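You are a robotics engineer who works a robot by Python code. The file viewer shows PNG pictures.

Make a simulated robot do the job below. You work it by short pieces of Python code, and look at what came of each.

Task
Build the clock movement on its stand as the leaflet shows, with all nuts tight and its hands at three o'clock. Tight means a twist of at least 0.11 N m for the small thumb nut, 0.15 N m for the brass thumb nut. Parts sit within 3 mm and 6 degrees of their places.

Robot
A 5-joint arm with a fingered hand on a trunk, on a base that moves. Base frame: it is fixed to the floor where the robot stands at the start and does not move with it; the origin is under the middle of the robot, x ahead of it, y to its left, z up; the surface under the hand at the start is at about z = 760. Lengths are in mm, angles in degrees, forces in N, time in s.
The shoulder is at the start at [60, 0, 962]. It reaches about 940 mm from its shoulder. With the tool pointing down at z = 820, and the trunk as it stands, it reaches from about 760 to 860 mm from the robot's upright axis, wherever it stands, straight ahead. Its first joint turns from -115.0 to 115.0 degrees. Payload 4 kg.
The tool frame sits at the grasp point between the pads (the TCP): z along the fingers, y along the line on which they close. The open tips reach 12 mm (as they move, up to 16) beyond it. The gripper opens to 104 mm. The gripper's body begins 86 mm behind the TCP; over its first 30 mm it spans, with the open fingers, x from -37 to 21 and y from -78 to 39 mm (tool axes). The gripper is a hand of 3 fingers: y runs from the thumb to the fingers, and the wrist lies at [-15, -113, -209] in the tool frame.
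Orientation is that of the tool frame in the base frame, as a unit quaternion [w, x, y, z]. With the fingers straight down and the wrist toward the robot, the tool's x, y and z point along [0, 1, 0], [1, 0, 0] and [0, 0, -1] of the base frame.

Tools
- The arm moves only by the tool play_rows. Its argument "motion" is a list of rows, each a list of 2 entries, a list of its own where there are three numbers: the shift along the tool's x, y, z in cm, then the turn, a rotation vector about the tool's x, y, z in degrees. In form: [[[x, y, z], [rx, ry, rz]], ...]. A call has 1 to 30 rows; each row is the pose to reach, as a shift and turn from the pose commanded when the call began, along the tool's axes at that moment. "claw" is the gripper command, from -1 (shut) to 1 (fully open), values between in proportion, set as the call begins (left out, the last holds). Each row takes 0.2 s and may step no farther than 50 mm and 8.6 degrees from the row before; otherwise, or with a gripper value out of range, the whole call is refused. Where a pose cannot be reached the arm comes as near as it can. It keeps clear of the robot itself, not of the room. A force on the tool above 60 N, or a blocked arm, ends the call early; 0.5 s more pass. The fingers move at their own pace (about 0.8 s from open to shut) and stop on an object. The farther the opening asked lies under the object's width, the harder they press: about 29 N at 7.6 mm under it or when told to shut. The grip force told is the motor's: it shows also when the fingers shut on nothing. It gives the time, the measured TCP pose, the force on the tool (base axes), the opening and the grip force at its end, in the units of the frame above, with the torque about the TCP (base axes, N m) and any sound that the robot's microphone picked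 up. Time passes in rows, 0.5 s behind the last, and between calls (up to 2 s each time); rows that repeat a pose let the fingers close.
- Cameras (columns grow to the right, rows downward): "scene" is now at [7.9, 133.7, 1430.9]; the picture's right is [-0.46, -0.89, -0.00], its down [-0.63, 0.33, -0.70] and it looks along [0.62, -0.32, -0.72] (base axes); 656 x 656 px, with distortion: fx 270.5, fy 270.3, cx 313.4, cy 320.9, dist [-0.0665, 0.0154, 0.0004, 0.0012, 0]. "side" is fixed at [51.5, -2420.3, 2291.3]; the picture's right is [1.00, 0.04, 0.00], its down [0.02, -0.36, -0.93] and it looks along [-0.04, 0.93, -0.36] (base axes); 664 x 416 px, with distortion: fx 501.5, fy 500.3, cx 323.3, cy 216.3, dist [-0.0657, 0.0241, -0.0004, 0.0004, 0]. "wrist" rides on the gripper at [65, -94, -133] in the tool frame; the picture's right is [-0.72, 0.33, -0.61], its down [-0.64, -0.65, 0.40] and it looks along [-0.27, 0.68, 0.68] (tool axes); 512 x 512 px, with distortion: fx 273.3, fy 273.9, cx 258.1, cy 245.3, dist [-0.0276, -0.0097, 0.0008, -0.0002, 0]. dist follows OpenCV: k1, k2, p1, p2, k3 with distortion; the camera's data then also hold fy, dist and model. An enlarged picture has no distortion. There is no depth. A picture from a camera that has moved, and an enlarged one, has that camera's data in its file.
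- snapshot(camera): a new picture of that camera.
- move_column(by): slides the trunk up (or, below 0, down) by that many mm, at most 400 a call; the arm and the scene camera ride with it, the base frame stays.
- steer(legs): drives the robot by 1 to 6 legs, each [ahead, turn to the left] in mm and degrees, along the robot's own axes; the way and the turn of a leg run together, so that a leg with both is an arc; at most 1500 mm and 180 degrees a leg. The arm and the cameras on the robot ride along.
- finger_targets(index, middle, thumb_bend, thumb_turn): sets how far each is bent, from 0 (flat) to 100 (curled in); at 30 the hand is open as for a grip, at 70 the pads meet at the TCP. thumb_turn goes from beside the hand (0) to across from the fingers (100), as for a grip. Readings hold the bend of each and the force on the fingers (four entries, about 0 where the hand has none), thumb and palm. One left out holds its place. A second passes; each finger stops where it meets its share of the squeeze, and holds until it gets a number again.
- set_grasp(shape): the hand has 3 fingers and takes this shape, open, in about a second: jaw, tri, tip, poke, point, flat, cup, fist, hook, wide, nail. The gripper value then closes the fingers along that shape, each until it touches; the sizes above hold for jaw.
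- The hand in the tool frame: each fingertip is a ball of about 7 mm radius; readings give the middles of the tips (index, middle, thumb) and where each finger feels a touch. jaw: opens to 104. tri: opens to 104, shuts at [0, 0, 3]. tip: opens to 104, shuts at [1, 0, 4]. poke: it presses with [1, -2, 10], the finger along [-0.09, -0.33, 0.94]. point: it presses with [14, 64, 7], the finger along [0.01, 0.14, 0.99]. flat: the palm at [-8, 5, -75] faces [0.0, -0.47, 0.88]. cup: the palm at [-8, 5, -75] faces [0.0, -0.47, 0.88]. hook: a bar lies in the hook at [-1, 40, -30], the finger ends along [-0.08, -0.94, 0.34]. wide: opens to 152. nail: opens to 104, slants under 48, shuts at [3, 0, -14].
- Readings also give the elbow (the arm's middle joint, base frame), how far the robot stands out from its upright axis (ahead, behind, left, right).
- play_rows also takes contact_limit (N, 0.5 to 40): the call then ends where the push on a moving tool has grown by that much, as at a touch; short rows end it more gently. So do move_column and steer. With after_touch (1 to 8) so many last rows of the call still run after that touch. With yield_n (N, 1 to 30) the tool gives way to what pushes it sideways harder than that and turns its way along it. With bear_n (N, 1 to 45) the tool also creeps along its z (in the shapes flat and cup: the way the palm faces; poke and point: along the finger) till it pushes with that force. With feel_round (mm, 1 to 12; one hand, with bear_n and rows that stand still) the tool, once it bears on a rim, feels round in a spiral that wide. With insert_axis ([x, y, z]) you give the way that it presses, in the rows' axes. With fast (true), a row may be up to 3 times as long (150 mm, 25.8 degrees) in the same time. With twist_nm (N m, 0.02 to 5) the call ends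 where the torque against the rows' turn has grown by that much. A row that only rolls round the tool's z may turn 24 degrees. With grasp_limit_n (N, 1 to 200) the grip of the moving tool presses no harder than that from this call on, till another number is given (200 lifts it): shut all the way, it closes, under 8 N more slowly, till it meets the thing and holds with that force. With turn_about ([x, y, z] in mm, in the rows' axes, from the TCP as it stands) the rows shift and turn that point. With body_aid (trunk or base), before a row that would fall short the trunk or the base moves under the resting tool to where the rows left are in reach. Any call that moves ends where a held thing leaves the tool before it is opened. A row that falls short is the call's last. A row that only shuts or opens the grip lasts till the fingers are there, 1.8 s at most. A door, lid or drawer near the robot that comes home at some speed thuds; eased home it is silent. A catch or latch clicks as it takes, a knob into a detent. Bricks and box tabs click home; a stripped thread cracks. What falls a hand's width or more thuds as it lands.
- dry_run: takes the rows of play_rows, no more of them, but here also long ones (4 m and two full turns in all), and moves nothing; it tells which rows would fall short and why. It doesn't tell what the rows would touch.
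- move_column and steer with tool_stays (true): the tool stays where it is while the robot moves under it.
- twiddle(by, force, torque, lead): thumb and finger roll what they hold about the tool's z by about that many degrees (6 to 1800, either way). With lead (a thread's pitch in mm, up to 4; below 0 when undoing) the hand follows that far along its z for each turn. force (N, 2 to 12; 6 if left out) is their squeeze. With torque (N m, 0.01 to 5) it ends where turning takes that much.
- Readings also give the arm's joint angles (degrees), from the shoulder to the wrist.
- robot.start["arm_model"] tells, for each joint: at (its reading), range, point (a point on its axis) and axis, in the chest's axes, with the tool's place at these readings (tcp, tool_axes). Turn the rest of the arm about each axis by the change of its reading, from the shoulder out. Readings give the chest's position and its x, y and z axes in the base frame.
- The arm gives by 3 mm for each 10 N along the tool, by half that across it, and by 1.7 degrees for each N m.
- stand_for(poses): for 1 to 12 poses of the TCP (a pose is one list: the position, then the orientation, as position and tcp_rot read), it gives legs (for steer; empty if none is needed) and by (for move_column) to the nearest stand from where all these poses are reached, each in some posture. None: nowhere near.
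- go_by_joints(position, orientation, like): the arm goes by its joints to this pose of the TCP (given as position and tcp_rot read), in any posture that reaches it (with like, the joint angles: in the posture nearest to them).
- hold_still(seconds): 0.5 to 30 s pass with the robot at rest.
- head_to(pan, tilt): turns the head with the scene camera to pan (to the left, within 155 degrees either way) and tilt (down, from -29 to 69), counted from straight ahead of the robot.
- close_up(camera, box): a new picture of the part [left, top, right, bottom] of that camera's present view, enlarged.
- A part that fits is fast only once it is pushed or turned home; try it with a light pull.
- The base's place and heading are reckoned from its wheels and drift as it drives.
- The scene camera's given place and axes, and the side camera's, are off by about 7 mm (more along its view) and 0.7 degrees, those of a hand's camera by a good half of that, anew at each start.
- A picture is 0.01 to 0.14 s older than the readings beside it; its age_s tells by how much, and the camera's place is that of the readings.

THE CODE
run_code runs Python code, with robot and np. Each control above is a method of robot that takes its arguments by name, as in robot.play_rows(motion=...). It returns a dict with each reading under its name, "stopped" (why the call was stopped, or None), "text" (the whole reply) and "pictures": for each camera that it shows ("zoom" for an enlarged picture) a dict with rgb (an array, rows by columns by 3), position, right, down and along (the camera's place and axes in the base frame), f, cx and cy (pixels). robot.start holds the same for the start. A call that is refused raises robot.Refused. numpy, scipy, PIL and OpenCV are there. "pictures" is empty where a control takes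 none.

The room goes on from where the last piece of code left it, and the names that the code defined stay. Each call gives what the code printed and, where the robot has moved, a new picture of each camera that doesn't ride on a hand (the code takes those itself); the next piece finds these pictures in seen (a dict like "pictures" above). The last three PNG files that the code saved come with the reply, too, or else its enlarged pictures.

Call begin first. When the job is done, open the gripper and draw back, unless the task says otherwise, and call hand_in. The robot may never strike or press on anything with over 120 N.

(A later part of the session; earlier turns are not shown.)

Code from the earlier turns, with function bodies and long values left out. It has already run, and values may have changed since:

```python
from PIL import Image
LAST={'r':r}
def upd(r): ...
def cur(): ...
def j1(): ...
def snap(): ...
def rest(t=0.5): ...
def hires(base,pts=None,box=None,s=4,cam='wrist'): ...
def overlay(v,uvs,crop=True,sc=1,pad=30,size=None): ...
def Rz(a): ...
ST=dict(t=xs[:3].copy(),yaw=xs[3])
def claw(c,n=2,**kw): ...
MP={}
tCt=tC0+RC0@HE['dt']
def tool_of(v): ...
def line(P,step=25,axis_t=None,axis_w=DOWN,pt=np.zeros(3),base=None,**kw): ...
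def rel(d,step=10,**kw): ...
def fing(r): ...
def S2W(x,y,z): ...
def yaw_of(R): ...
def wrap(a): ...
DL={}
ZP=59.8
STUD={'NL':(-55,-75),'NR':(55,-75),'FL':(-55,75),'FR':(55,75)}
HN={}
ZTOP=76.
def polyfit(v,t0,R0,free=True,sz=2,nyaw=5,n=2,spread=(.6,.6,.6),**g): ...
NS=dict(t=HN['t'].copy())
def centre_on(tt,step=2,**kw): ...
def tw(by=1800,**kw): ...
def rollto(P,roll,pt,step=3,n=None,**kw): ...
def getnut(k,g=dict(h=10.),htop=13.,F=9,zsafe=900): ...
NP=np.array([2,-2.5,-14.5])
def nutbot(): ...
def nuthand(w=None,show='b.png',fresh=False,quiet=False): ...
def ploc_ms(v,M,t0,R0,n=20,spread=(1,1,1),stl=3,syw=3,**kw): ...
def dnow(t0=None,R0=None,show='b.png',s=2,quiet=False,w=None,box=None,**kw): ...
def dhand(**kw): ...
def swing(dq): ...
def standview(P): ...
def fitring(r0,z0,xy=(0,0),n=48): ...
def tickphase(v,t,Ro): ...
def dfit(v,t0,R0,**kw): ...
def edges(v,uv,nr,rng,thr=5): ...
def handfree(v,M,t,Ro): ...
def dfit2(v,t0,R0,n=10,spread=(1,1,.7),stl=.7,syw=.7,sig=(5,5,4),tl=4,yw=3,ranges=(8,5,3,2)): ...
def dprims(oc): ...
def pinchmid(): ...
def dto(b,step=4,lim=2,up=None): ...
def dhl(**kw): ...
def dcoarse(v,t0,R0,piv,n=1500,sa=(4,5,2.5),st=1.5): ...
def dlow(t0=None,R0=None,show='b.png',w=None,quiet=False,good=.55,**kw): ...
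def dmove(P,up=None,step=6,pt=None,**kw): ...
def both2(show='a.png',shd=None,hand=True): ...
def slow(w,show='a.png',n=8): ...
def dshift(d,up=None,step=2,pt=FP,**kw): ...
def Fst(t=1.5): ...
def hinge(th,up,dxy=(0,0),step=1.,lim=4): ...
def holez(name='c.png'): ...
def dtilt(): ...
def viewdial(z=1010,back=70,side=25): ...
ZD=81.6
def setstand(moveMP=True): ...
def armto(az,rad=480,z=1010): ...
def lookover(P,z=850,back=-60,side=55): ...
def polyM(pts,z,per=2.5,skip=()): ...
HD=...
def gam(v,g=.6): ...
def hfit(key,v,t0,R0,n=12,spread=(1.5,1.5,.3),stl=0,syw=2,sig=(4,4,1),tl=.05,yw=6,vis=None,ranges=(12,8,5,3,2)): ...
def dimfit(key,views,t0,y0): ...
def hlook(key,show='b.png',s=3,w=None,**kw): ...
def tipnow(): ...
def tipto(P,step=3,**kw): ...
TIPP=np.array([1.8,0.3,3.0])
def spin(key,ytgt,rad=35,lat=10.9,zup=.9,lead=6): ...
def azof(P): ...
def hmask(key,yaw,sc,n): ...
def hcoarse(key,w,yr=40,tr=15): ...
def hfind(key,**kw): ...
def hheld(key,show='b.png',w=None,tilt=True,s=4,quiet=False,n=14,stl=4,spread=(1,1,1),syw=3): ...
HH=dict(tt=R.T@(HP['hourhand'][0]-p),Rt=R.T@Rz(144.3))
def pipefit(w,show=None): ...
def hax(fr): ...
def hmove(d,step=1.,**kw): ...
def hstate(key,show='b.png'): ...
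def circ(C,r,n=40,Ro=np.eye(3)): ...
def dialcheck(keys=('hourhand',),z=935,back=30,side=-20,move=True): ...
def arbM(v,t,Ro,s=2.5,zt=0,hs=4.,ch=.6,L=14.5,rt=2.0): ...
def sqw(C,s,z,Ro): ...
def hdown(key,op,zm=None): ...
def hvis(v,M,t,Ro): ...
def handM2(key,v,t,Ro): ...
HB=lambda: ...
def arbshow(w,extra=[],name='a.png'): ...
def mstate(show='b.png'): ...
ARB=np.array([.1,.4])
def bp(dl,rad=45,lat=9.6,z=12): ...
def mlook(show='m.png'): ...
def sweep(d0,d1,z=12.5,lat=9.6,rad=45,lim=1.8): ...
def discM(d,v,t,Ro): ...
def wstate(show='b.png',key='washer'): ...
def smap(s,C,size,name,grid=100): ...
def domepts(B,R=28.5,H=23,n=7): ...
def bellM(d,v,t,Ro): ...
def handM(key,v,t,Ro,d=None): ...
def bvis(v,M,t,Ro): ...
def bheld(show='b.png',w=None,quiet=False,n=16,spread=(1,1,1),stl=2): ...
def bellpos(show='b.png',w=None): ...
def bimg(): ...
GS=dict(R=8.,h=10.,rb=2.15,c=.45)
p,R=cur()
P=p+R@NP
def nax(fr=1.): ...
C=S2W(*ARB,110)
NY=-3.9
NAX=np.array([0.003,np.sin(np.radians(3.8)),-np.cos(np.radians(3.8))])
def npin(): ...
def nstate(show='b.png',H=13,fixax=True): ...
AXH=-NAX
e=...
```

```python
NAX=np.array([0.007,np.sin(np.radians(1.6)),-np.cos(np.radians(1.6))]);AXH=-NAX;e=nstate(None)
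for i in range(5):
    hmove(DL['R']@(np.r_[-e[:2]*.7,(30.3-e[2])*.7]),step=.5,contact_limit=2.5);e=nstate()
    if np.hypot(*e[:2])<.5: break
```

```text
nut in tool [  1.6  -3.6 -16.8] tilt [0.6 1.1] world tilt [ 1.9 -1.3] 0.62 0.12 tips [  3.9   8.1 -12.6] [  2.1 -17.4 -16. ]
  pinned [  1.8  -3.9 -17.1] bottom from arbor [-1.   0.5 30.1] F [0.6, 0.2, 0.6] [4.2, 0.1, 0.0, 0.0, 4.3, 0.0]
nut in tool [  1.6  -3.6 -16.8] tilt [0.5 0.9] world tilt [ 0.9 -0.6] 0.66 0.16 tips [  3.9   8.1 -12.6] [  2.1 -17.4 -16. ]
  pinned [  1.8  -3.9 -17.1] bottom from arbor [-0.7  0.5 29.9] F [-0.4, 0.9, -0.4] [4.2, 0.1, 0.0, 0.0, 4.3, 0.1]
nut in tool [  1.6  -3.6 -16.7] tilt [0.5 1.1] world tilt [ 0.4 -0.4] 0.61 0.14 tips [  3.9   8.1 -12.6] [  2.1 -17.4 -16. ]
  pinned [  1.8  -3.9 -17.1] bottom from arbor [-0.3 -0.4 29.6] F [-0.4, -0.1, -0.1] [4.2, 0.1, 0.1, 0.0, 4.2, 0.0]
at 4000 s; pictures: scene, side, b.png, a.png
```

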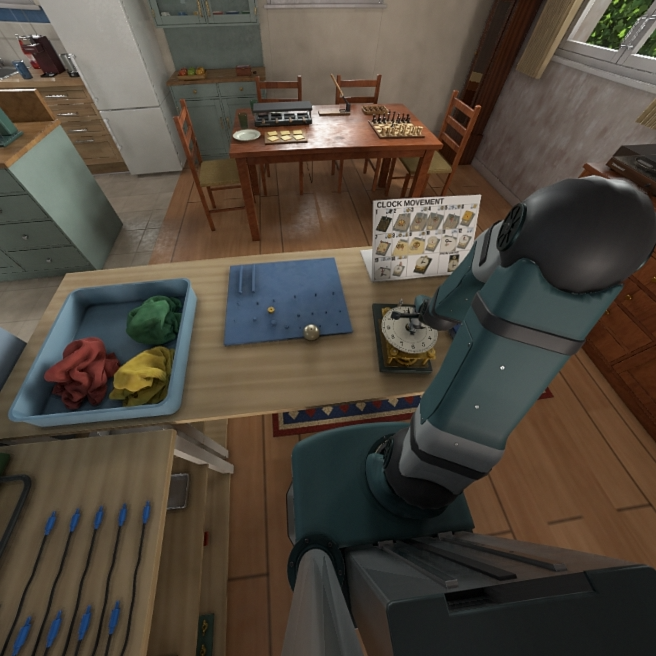

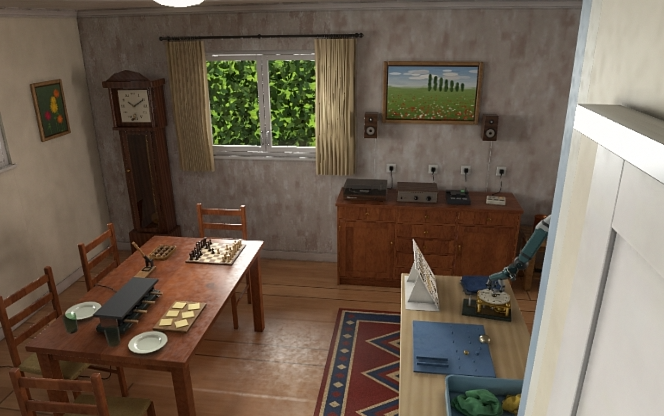

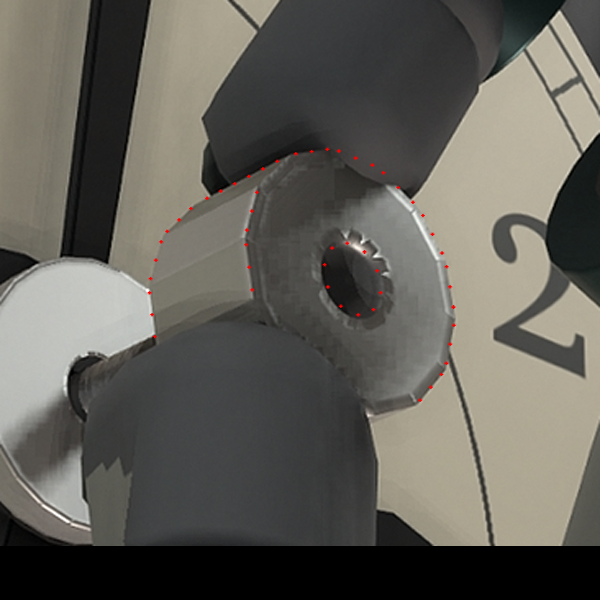

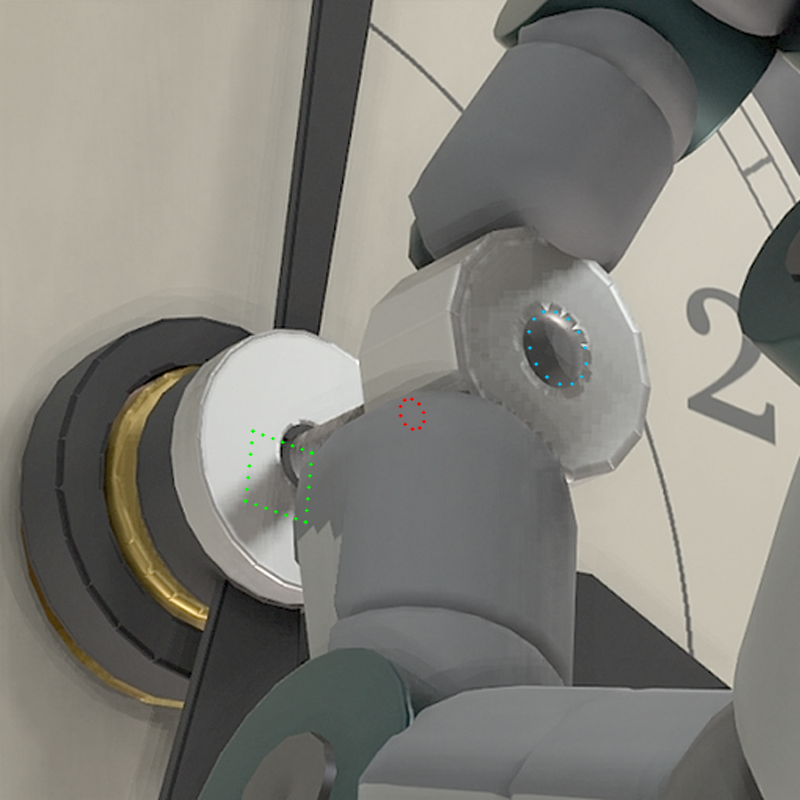

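```python
r=hmove(DL['R']@np.array([.15,.2,-13]),step=.7,contact_limit=1.8);fing(r);e=nstate(fixax=False)
```

```text
STOP: stopped in row 15: the force on the tool changed by as much as was asked; the commanded pose now lies on the row's line, as far along as the tool got
  w 8.2 gf 4.0 ff [5.4, 0.1, 0.0, 0.0, 6.2, 0.1] tips [[3.9, 8.1, -12.6], [-9.1, -2.2, -54.5], [4.6, -16.2, -15.2]] F [-0.1, -2.0, -2.5] M [0.06, 0.03, -0.01] [('touch', [[3.3, 4.0, -13.7], None, [3.7, -10.7, -15.6]])]
nut in tool [  2.6  -3.5 -16.4] tilt [0.3 1.2] world tilt [ 0.3 -0.2] 0.64 0.11 tips [  3.9   8.1 -12.6] [  4.6 -16.2 -15.2]
  pinned [  2.9  -3.9 -16.9] bottom from arbor [-0.1 -0.1 19.2] F [-0.1, -2.0, -2.5] [5.4, 0.1, 0.0, 0.0, 6.2, 0.1]
at 4004 s; pictures: scene, side, b.png, a.png
```

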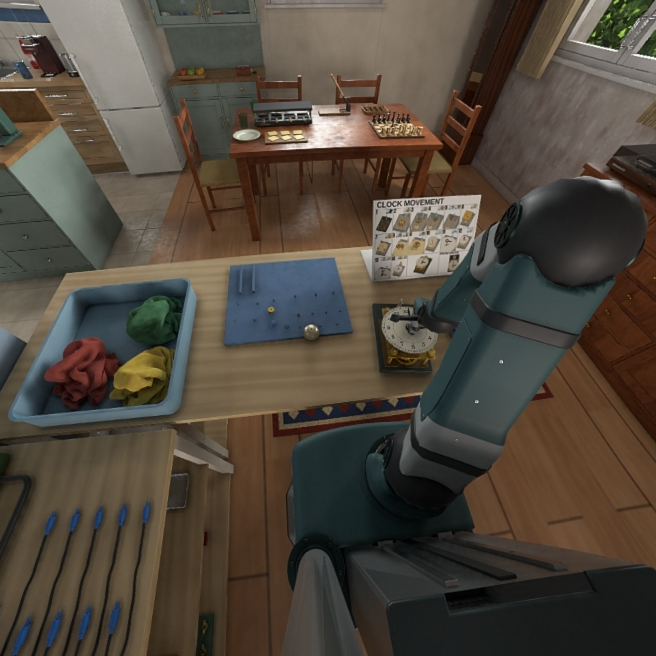

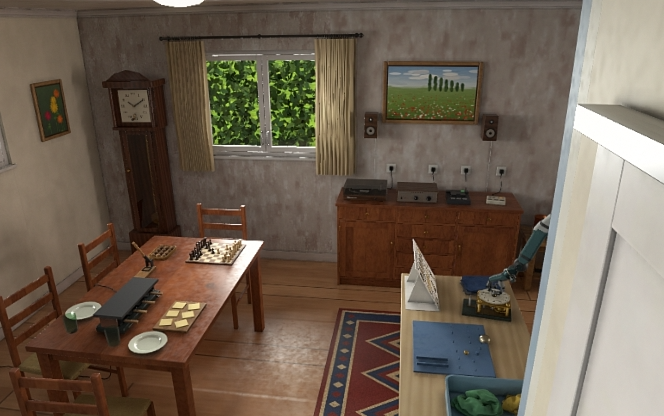

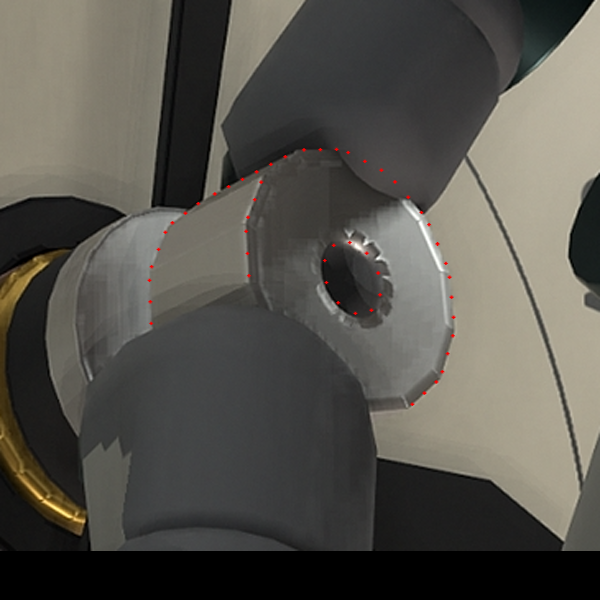

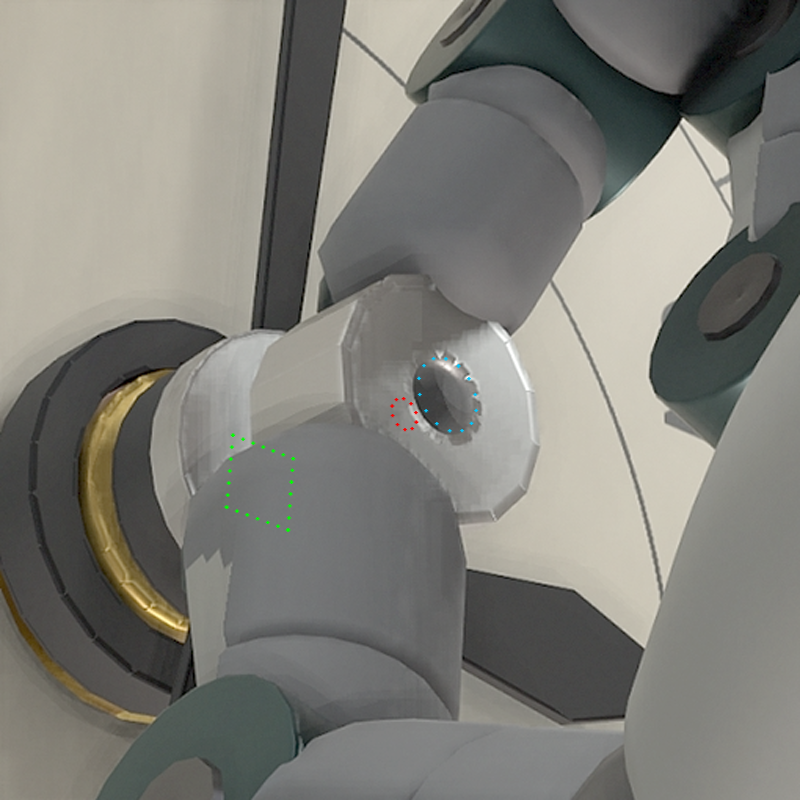

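```python
def snstate(show='b.png',w=None):
    w=snap() if w is None else w;dnow(w=w,show=None,quiet=True,n=8,spread=(1.5,1.5,1),stl=.3,syw=1,tl=1,sig=(10,10,3),ranges=(9,5,3,2))
    C=DL['t']+DL['R']@np.r_[ARB,0];t0=C+[0,0,SN['z']]
    v=hires(w,[t0+[a,b,c] for a in(-14,14) for b in(-14,14) for c in(-14,4)],s=6);best=None
    for dz in(0,-1.2,-2.4):
        t,Ro,info=polyfit(v,t0+[0,0,dz],np.eye(3),free=False,sz=1.5,nyaw=5,n=2,spread=(.4,.4,.5),**GS)
        if best is None or info['score']>best[2]['score']: best=(t,Ro,info)
    t,Ro,info=best;o=v['position'];d=t-o;s=((C-o)[:2]@d[:2])/(d[:2]@d[:2]);t2=o+d*s
    p,R=tool_of(w);SN.update(z=t2[2]-C[2],yaw=yaw_of(Ro)%(360/14));NS.update(t=np.r_[C[:2],t2[2]],tt=R.T@(np.r_[C[:2],t2[2]]-p))
    print('nut top over dial %.2f'%SN['z'],'off',(t2-C)[:2].round(1),'yaw %.1f'%SN['yaw'],'in tool',NS['tt'].round(1),info['score'])
    if show: Image.fromarray(overlay(v,info['uv'],size=600,pad=130)).save(show)
SN=dict(z=32.2);OP=24/52-1
r=claw(OP,4,grasp_limit_n=200);snstate(None)
TT=np.array([2.4,-2.2,-16.7]);seat=centre_on(TT);snstate(None)
r=tw(force=5);snstate();print(r['text'][-350:])
```

```text
nut top over dial 32.08 off [0. 0.] yaw 2.2 in tool [  3.1  -4.  -16. ] 0.75
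nut top over dial 32.15 off [-0. -0.] yaw 2.4 in tool [  2.1  -3.1 -16.4] 0.75
  tw 4032.6 rolled 462.0 strokes 12 | None | [] [2.7, 15.3, -14.5] [3.6, -19.7, -15.7] 98s
nut top over dial 30.93 off [-0. -0.] yaw 11.9 in tool [  2.3  -3.  -14.6] 0.7
.5]
elbow: [1209.5, -86.9, 1407.3]
trunk travel left (down, up): [-614.0, 376.0]
robot x, y, heading: [1402.9, -146.5, -179.0]
stands out: [508.0, 286.0, 326.0, 326.0]
chest position: [1403.8, -146.8, 1100.7]
chest axes: [[-0.9998, -0.0191, 0.0], [0.0191, -0.9998, 0.0], [0.0, 0.0, 1.0]]
head pan, tilt: [-5.1, 55.0]
fingers rolled: 462.0
strokes: 12
at 4033 s; pictures: scene, side, b.png
```

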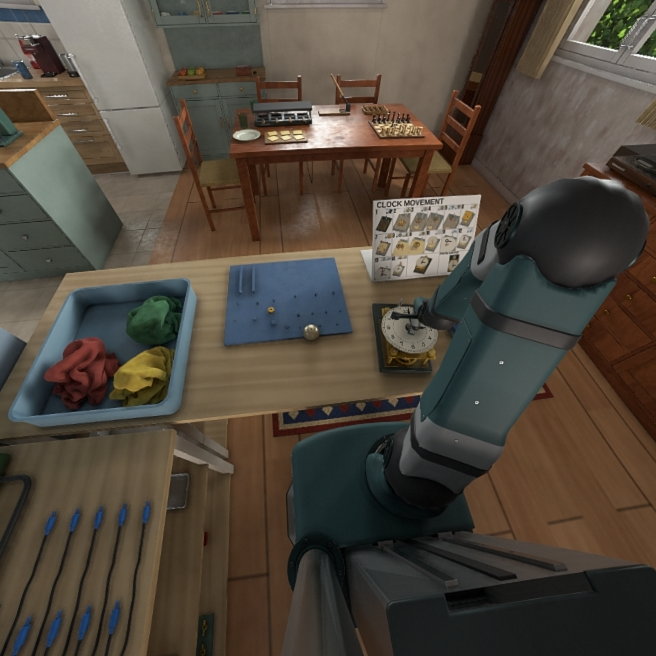

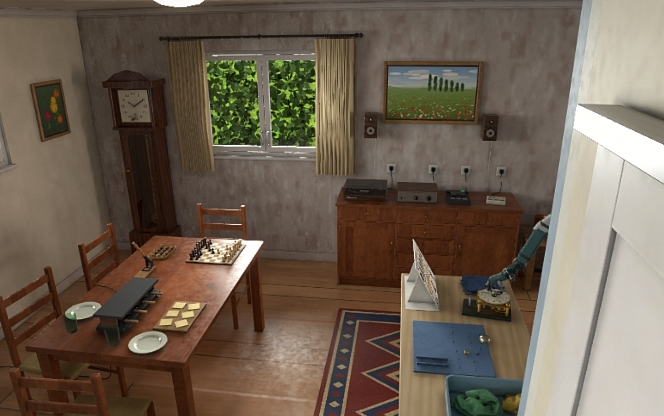

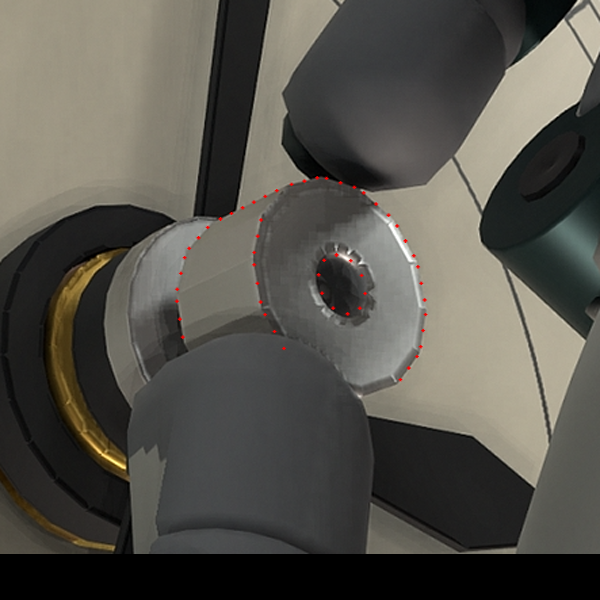

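```python
claw(OP,3);centre_on(TT+[0,0,-.3]);snstate(None)
r=tw(force=5);snstate()
```

```text
nut top over dial 30.85 off [0. 0.] yaw 11.8 in tool [  1.6  -1.9 -16.6] 0.8
  tw 4061.1 rolled 461.0 strokes 12 | None | [] [3.6, 16.2, -12.9] [3.1, -18.3, -14.6] 81s
nut top over dial 29.73 off [0. 0.] yaw 8.7 in tool [  1.7  -1.5 -15.7] 0.67
at 4061 s; pictures: scene, side, b.png
```

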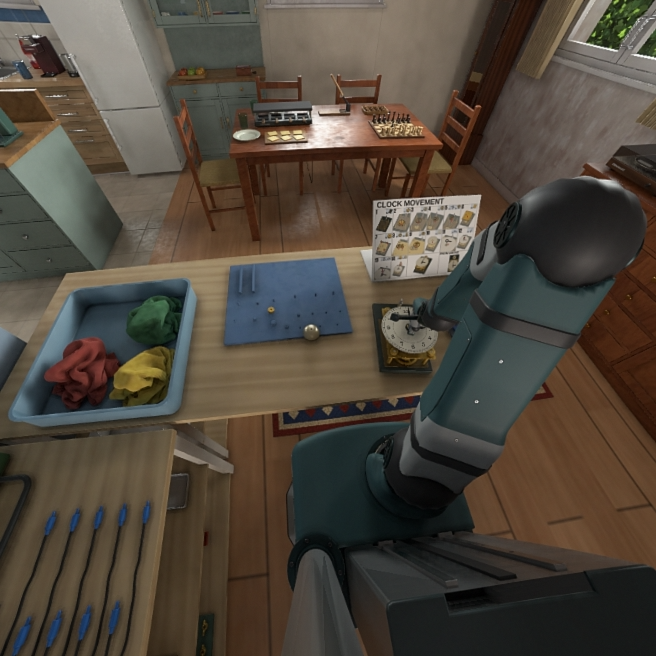

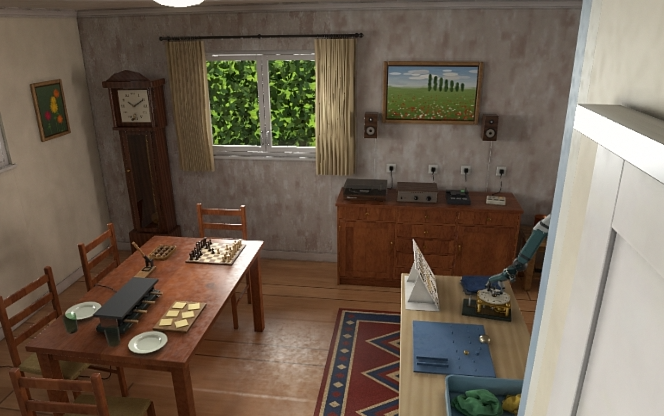

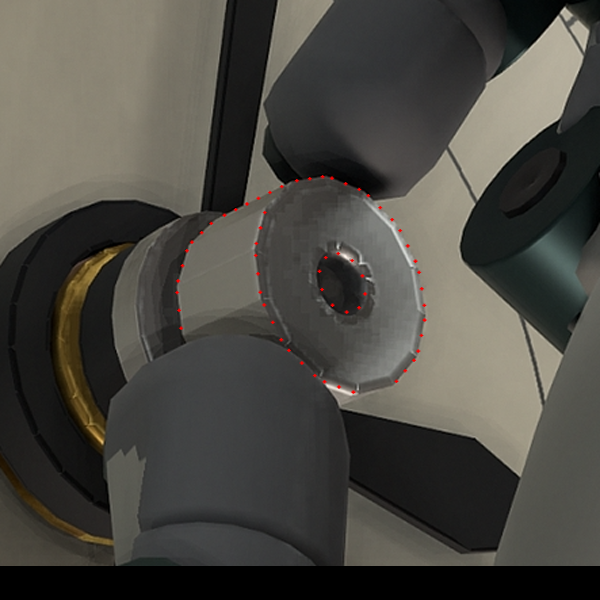

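```python
TT=np.array([2.3,-2.2,-16.3]);claw(OP,3);centre_on(TT);snstate(None)
r=tw(force=5);snstate();print(ZP,ZTOP,STUD)
```

```text
nut top over dial 29.70 off [-0. -0.] yaw 8.9 in tool [  2.8  -2.  -16.7] 0.78
  tw 4074.4 rolled 140.0 strokes 4 | it turns too hard, or the strokes slip, at about 0.05 N m | ['stopped: it turns too hard, or the strokes slip, at about 0.05 N m'] [2.5, 16.4, -13.2] [3.9, -17.1, -13.8] 41s
nut top over dial 29.64 off [-0. -0.] yaw 5.1 in tool [  2.9  -2.2 -16.5] 0.7
59.8 76.0 {'NL': (-55, -75), 'NR': (55, -75), 'FL': (-55, 75), 'FR': (55, 75)}
at 4074 s; pictures: scene, side, b.png
```

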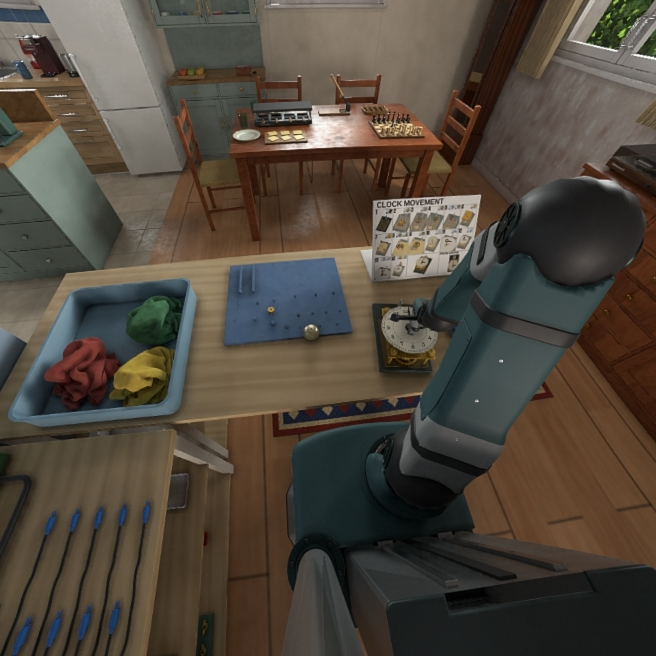

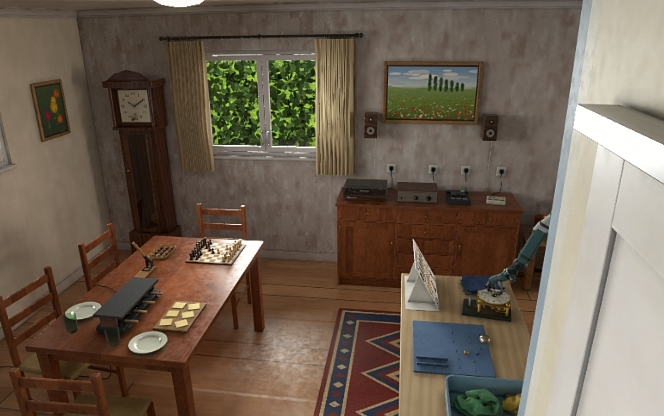

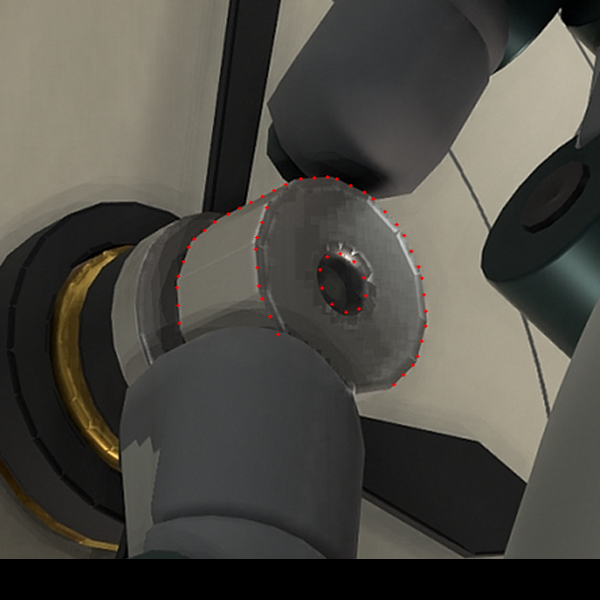

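```python
r=tw(by=200,force=12);snstate(None)
r=tw(by=200,force=12);snstate()
```

```text
tw 4085.5 rolled 122.0 strokes 4 | it turns too hard, or the strokes slip, at about 0.10 N m | ['stopped: it turns too hard, or the strokes slip, at about 0.10 N m'] [2.5, 15.0, -12.6] [3.7, -16.1, -14.8] 39s
nut top over dial 29.53 off [-0. -0.] yaw 19.6 in tool [  2.9  -1.8 -16.5] 0.7
  tw 4094.7 rolled 92.0 strokes 3 | it turns too hard, or the strokes slip, at about 0.12 N m | ['stopped: it turns too hard, or the strokes slip, at about 0.12 N m'] [2.5, 15.9, -13.3] [2.6, -17.4, -14.4] 34s
nut top over dial 29.58 off [0. 0.] yaw 16.7 in tool [  2.9  -2.1 -16.4] 0.68
at 4095 s; pictures: scene, side, b.png
```

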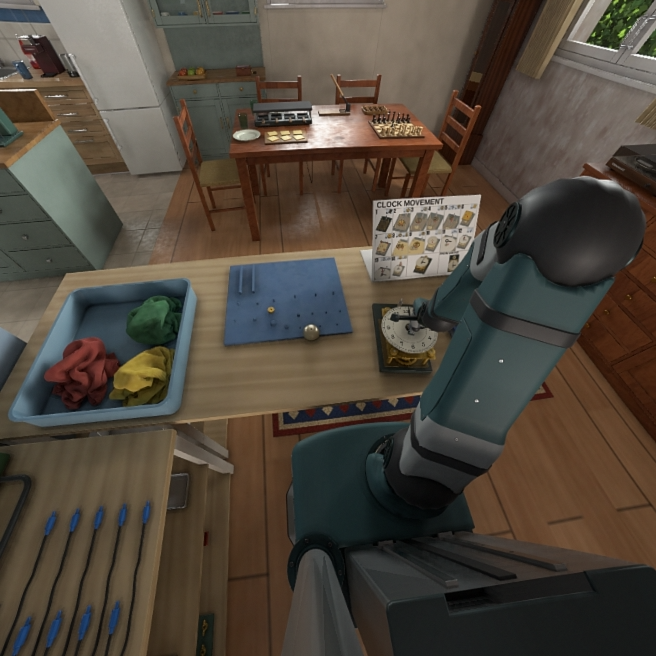

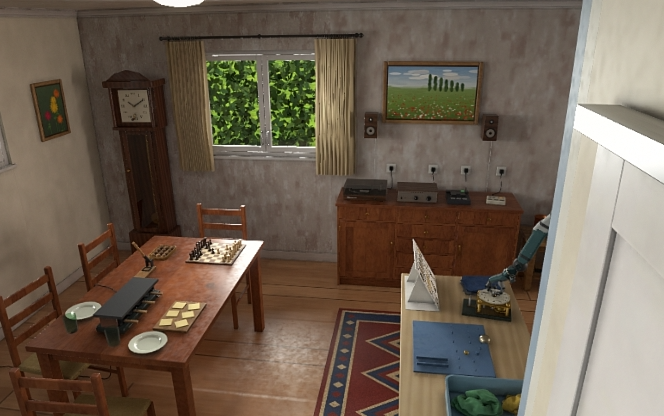

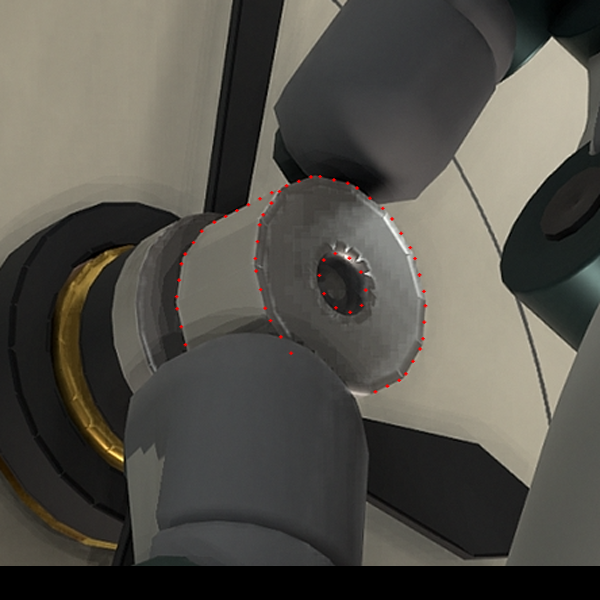

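```python
claw(OP,3);centre_on(np.array([2.6,-1.6,-16.8]));snstate(None);D0=DL['t'].copy();y0=yaw_of(DL['R'])
r=tw(by=60,force=12,torque=0.16);print(r['text'][-420:]);print(r['joint angles'],r['position'],r['ft_force'])
snstate();print((DL['t']-D0).round(1),yaw_of(DL['R'])-y0)
```

```text
nut top over dial 29.36 off [0. 0.] yaw 16.6 in tool [  2.8  -2.  -16.4] 0.74
  tw 4107.5 rolled 62.0 strokes 4 | None | [] [7.5, 15.3, -13.4] [-1.5, -15.6, -14.3] 40s
.4, -14.7]]
joint angles: [25.5, 20.0, 0.0, 139.5, 0.0, -16.6, 0.1]
elbow: [1204.9, -85.7, 1406.4]
trunk travel left (down, up): [-614.0, 376.0]
robot x, y, heading: [1402.9, -146.5, -179.0]
stands out: [510.0, 286.0, 326.0, 326.0]
chest position: [1403.8, -146.8, 1100.7]
chest axes: [[-0.9998, -0.0196, 0.0], [0.0196, -0.9998, -0.0001], [0.0, -0.0001, 1.0]]
head pan, tilt: [-5.1, 55.0]
fingers rolled: 62.0
strokes: 4
[25.5, 20.0, 0.0, 139.5, 0.0, -16.6, 0.1] [951.0, 13.5, 878.7] [0.0, -0.4, -0.2]
nut top over dial 29.52 off [-0. -0.] yaw 15.4 in tool [  2.1  -1.8 -16.7] 0.68
[ 0.2 -0.  -0.3] -0.011426487365511662
at 4108 s; pictures: scene, side, b.png
```

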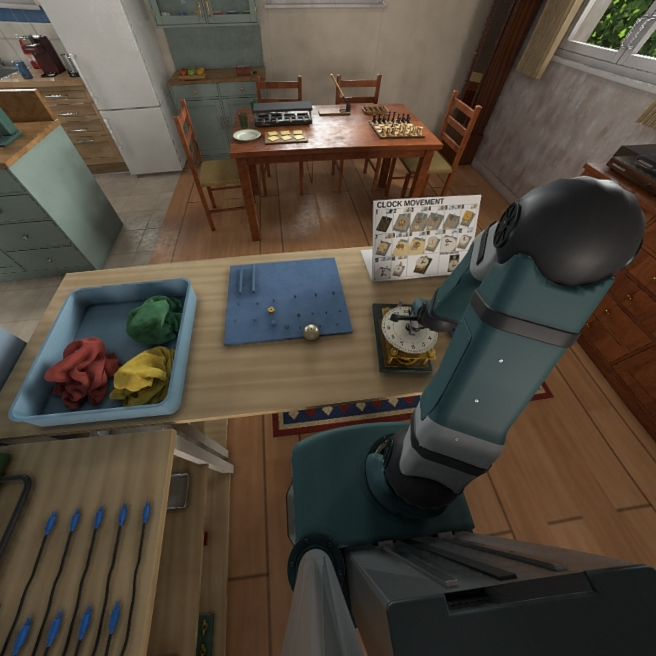

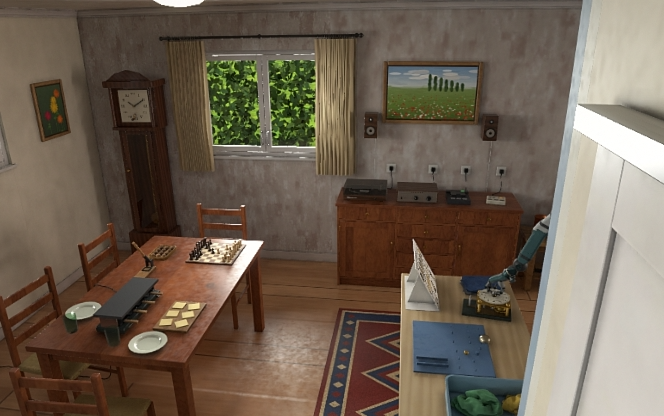

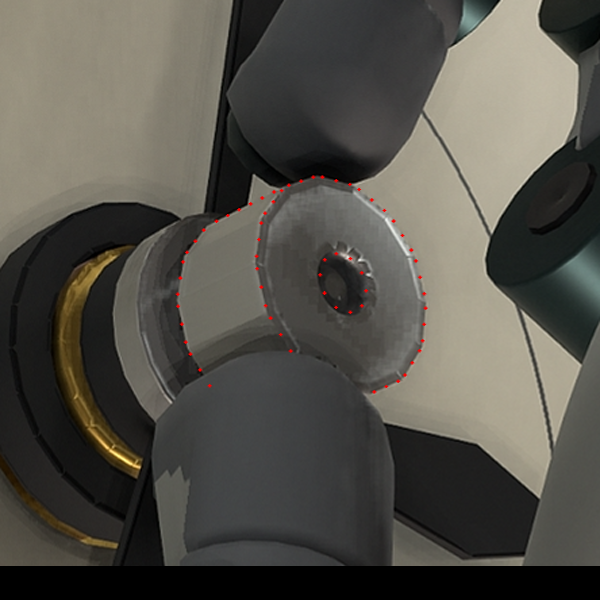

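```python
r=tw(by=240,force=12,torque=0.16);print(r['text'][-300:]);print(r['joint angles'],r['position'],r['ft_force'])
snstate();print((DL['t']-D0).round(1),yaw_of(DL['R'])-y0)
```

```text
tw 4145.1 rolled 49.0 strokes 2 | it turns too hard, or the strokes slip, at about 0.03 N m | ['stopped: it turns too hard, or the strokes slip, at about 0.03 N m'] [2.2, 23.4, -13.4] [1.6, -25.5, -14.8] 104s
.0]
stands out: [516.0, 286.0, 326.0, 326.0]
chest position: [1403.8, -146.9, 1100.7]
chest axes: [[-0.9998, -0.0192, 0.0], [0.0192, -0.9998, -0.0002], [0.0, -0.0002, 1.0]]
head pan, tilt: [-5.1, 55.0]
fingers rolled: 49.0
strokes: 2
stopped: it turns too hard, or the strokes slip, at about 0.03 N m
[24.6, 19.0, 0.0, 138.6, 0.0, -13.7, -2.7] [949.9, 8.5, 884.4] [-0.1, -0.4, -0.1]
nut top over dial 29.30 off [-0. -0.] yaw 25.4 in tool [ -2.5  -2.4 -10.8] 0.75
[ 0.6 -0.8 -0.1] 0.10707179722477633
at 4145 s; pictures: scene, side, b.png
```

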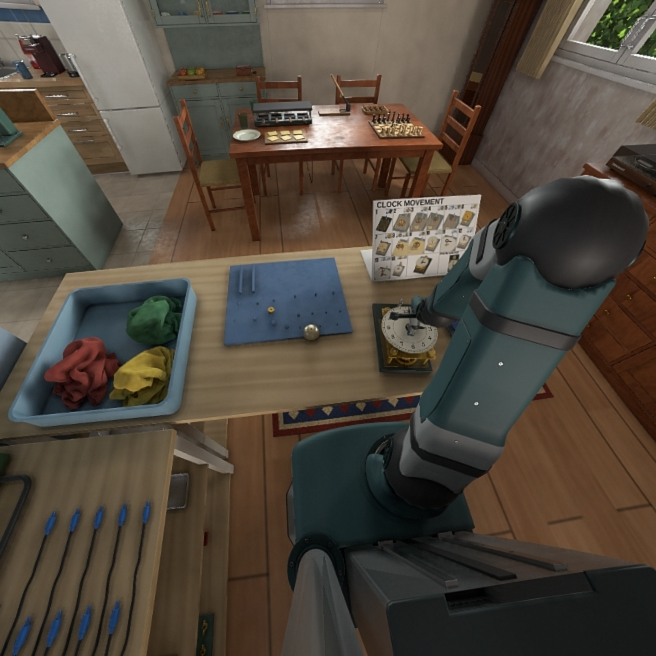

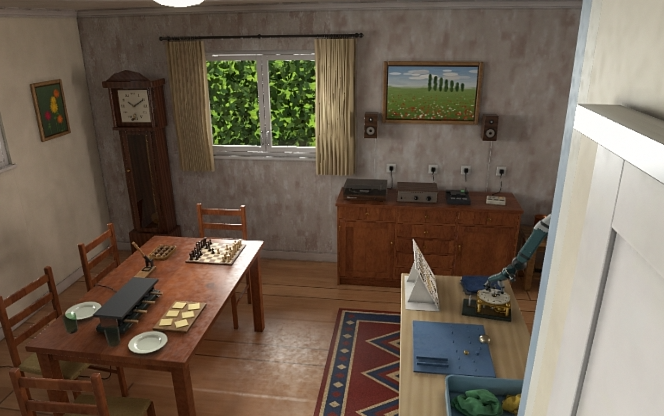

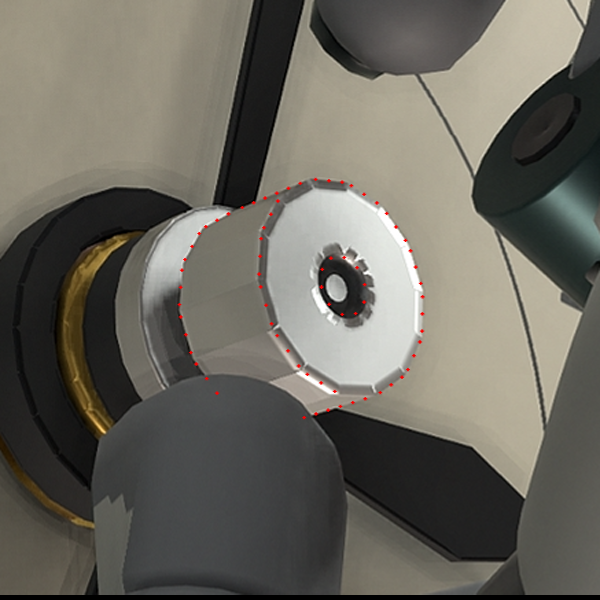

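```python
claw(28/52-1,3);rollto(NS['t']+[0,0,5],0,TT,contact_limit=4);snstate(None)
for i in range(3):
    p,R=cur();rollto(p+R@TT+.85*(NS['t']-p-R@TT),0,TT,n=3,contact_limit=3);snstate(None)
    if np.abs(NS['tt']-TT).max()<.7: break
r=tw(by=200,force=12);snstate()
```

```text
nut top over dial 29.33 off [0.1 0. ] yaw 25.1 in tool [  1.5  -2.6 -12. ] 0.77
nut top over dial 29.33 off [0.1 0. ] yaw 25.1 in tool [  3.   -3.1 -15.8] 0.75
nut top over dial 29.39 off [0. 0.] yaw 25.2 in tool [  2.8  -2.9 -16.3] 0.77
nut top over dial 29.37 off [-0. -0.] yaw 25.2 in tool [  1.7  -2.8 -15.9] 0.74
  tw 4161.3 rolled 173.0 strokes 4 | it turns too hard, or the strokes slip, at about 0.12 N m | ['stopped: it turns too hard, or the strokes slip, at about 0.12 N m'] [3.7, 15.2, -12.0] [4.0, -18.2, -14.9] 36s
nut top over dial 29.88 off [0.2 0.1] yaw 25.6 in tool [  2.4  -3.1 -16.1] 0.7
at 4161 s; pictures: scene, side, b.png
```

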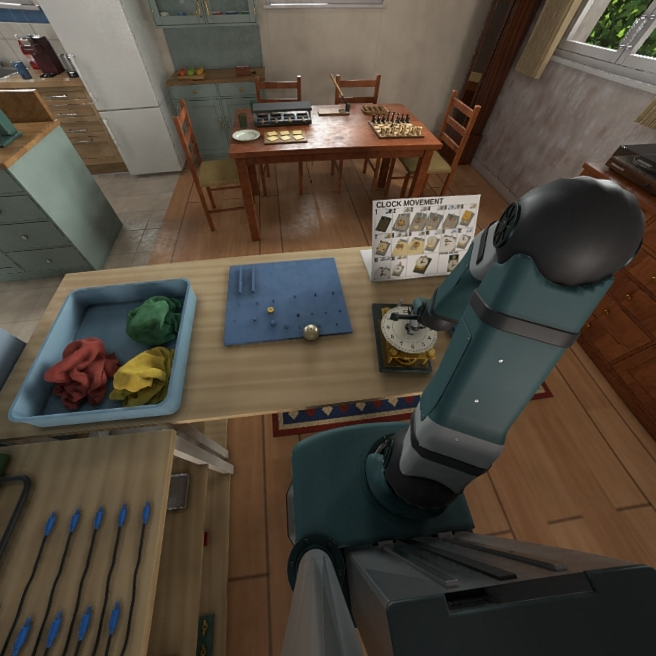

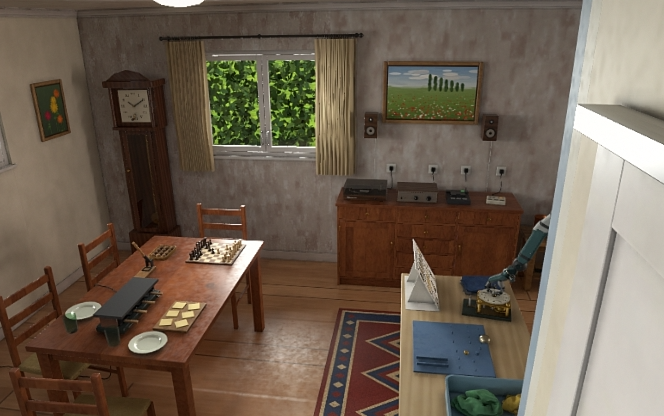

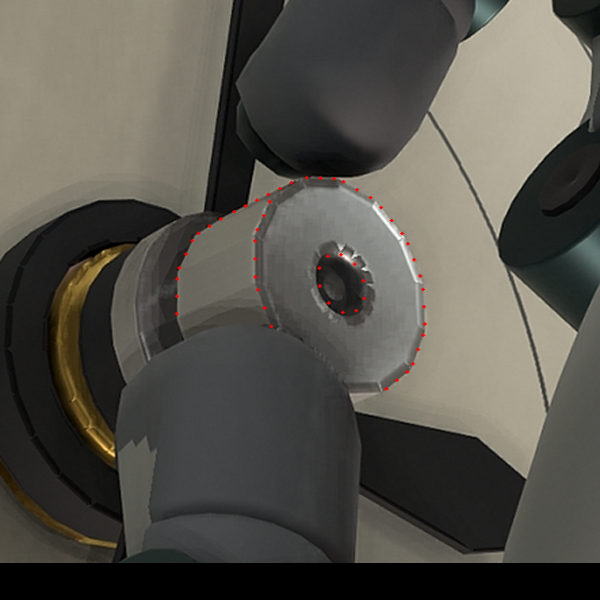

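```python
claw(28/52-1,3);rel([0,0,30],step=6,contact_limit=4)
def handsM(key,v,t,Ro):
    d=HD[key];B=polyM(d['pts'],d['zb'],skip=d['skip']);oc=Ro.T@(v['position']-t)
    c=np.where(B[0][:,0:1]>0,np.c_[np.clip(B[0][:,0],12,d['pts'][1][0]),np.zeros(len(B[0]))],np.c_[np.clip(B[0][:,0],-26,-9),np.zeros(len(B[0]))]);nr=np.c_[B[1][:,1],-B[1][:,0]];nr*=np.sign(((B[0][:,:2]-c)*nr).sum(1))[:,None]
    B[0][((oc[:2]-B[0][:,:2])*nr).sum(1)>0,2]-=d['th'];k=np.abs(B[0][:,0])>20;return B[0][k],B[1][k]
def handsread(w=None,name='a.png'):
    w=snap() if w is None else w;dnow(S2W(0,0,ZD),Rz(ST['yaw']),w=w,show=None,n=20,spread=(2,2,1),stl=.3,syw=1,tl=1,sig=(10,10,3),ranges=(9,5,3,2),s=3);v=DL['v'];uv=[]
    for k,z,y in(('hourhand',8.,0),('minhand',14.6,88)):
        t0=DL['t']+DL['R']@[-.2,.4,z];R0=DL['R']@Rz(y);M=handsM(k,v,t0,R0)
        t,Ro,info=ploc_ms(v,M,t0,R0,n=30,spread=(.3,.3,.2),stl=.3,syw=4,sig=(.5,.5,.4),tl=1,yw=20,ranges=(10,6,4,2))[0]
        print(k,'angle in dial %.1f'%wrap(yaw_of(Ro)-yaw_of(DL['R'])),((t-DL['t'])@DL['R']).round(1),info['score']);uv.append(info['uv'])
    Image.fromarray(overlay(gam(v,.8),uv,size=900,crop=False)).save(name)
d=ST['t'][:2]-j1()[:2];d/=np.linalg.norm(d);n=np.array([d[1],-d[0]]);line([*(ST['t'][:2]+15*d+62*n),935],step=12)
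handsread();setstand()
```

```text
dial [952.8  10.9 865.3] yaw 83.8 tilt [0.1 0. ] 0.793 tips [[69.6, 17.0, 81.1], [68.7, -10.6, 114.3], [50.5, -21.8, 82.6]]
hourhand angle in dial -1.0 [-0.8  0.5  7.9] 0.979
minhand angle in dial 85.7 [ 0.5  0.6 14.7] 0.909
stand [952.8  10.9 783.7] 83.85 shift [-0.1  0.6  0.2] 0.01
at 4166 s; pictures: scene, side, a.png
```

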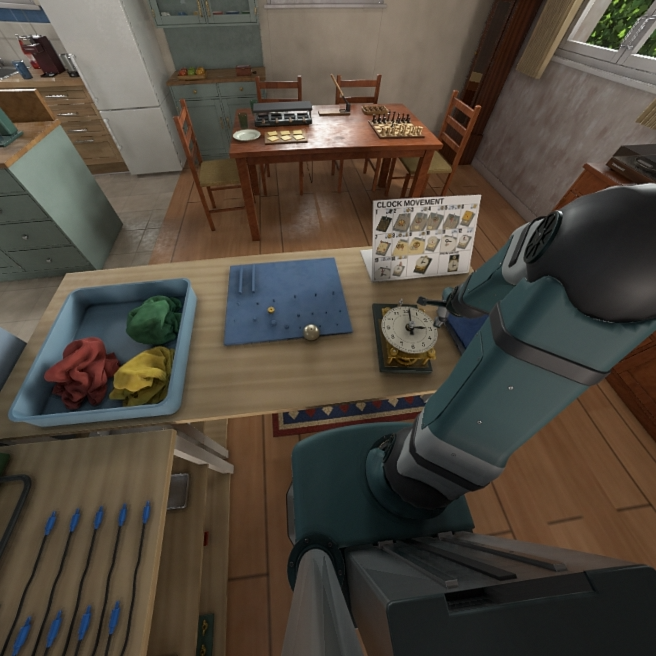

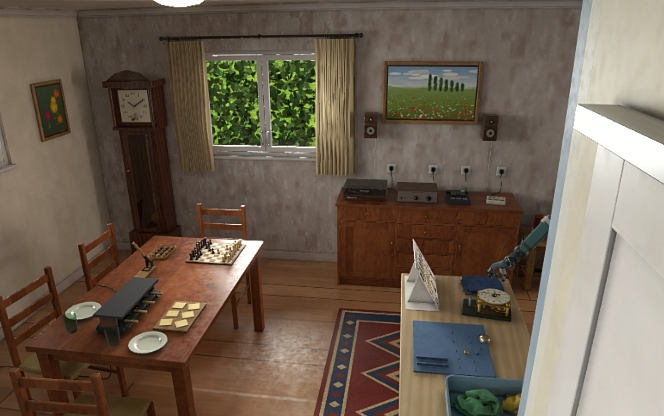

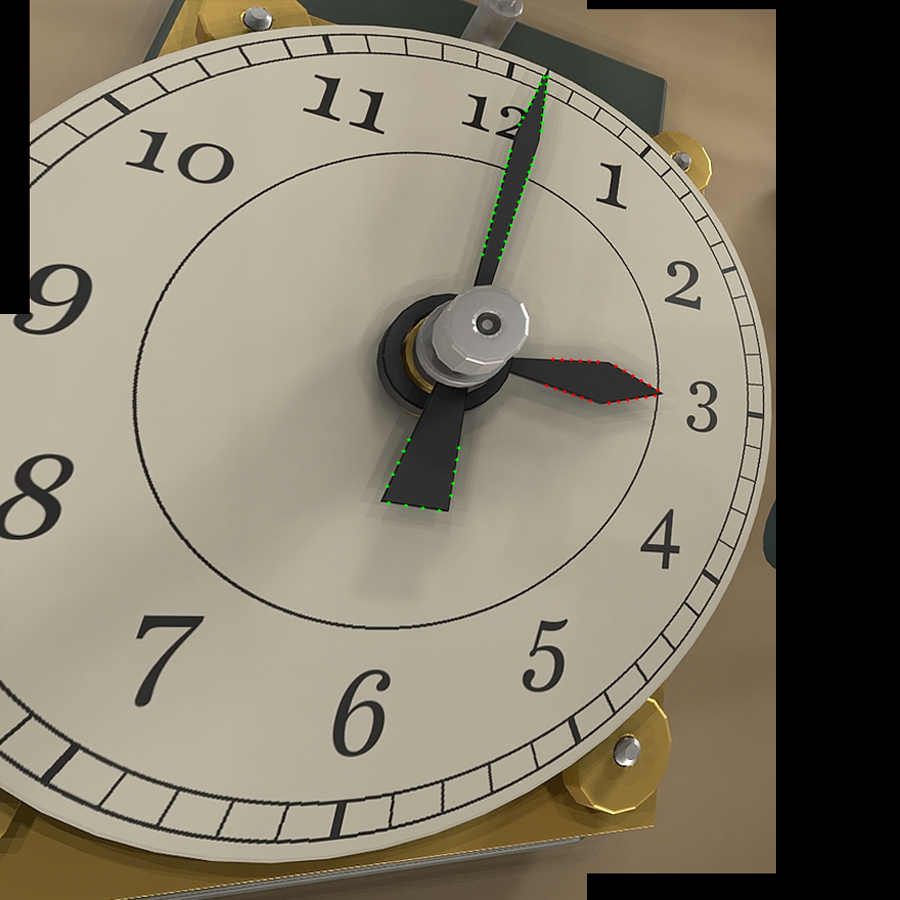

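```python
r=upd(robot.set_grasp(shape='poke'));rest(1)
D0=DL['t'].copy();RD=Rz(yaw_of(DL['R']))
def mangle(show=None):
    w=snap();dnow(w=w,show=None,quiet=True,n=8,spread=(1,1,1),stl=.3,syw=1,tl=1,sig=(10,10,3),ranges=(9,5,3,2),s=3);v=DL['v']
    t0=DL['t']+DL['R']@[.2,.4,14.6];R0=DL['R']@Rz(MA['y']);M=handsM('minhand',v,t0,R0)
    t,Ro,info=ploc_ms(v,M,t0,R0,n=20,spread=(.3,.3,.2),stl=.3,syw=2,sig=(.5,.5,.3),tl=.7,yw=20,ranges=(10,6,4,2))[0];MA['y']=wrap(yaw_of(Ro)-yaw_of(DL['R']));p,R=tool_of(w)
    print('minute %.1f'%MA['y'],info['score'],'tip',((p+R@TIPP-DL['t'])@DL['R']).round(1),LAST['r']['ft_force'],LAST['r']['finger forces'][0])
    if show: Image.fromarray(overlay(gam(v,.8),info['uv'],size=800,pad=120)).save(show)
    return MA['y']
MA=dict(y=85.7);XP=lambda x,z:D0+RD@[x,56,z]
line(XP(21,55),pt=TIPP,step=12);line(XP(21,22),pt=TIPP,step=6,contact_limit=2);line(XP(20,13),pt=TIPP,step=2,contact_limit=1.8);mangle()
for x in(17,15.5,14.3,13.2,12.2,11.2,10.2,9.2):
    r=line(XP(x,13),pt=TIPP,step=.6,contact_limit=1.6);a=mangle('m.png')
    if a>89.2 or r['stopped']: break
```

```text
minute 85.7 0.904 tip [21.  56.4 13. ] [0.3, -1.0, -0.1] 0.1
minute 85.6 0.908 tip [18.2 55.3 13.5] [-0.6, 0.2, 0.2] 0.1
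minute 85.6 0.908 tip [16.6 55.2 13.3] [0.5, -0.5, 0.3] 0.1
minute 85.6 0.917 tip [14.9 56.4 12.4] [1.1, 0.3, 0.8] 0.0
minute 85.5 0.896 tip [15.3 55.6 11.6] [0.0, 0.2, -0.2] 0.0
STOP: stopped in row 5: the force on the tool changed by as much as was asked; the commanded pose now lies on the row's line, as far along as the tool got
minute 85.8 0.892 tip [13.5 55.4 11.6] [-0.4, 2.4, -0.3] 2.4
at 4179 s; pictures: scene, side, m.png
```

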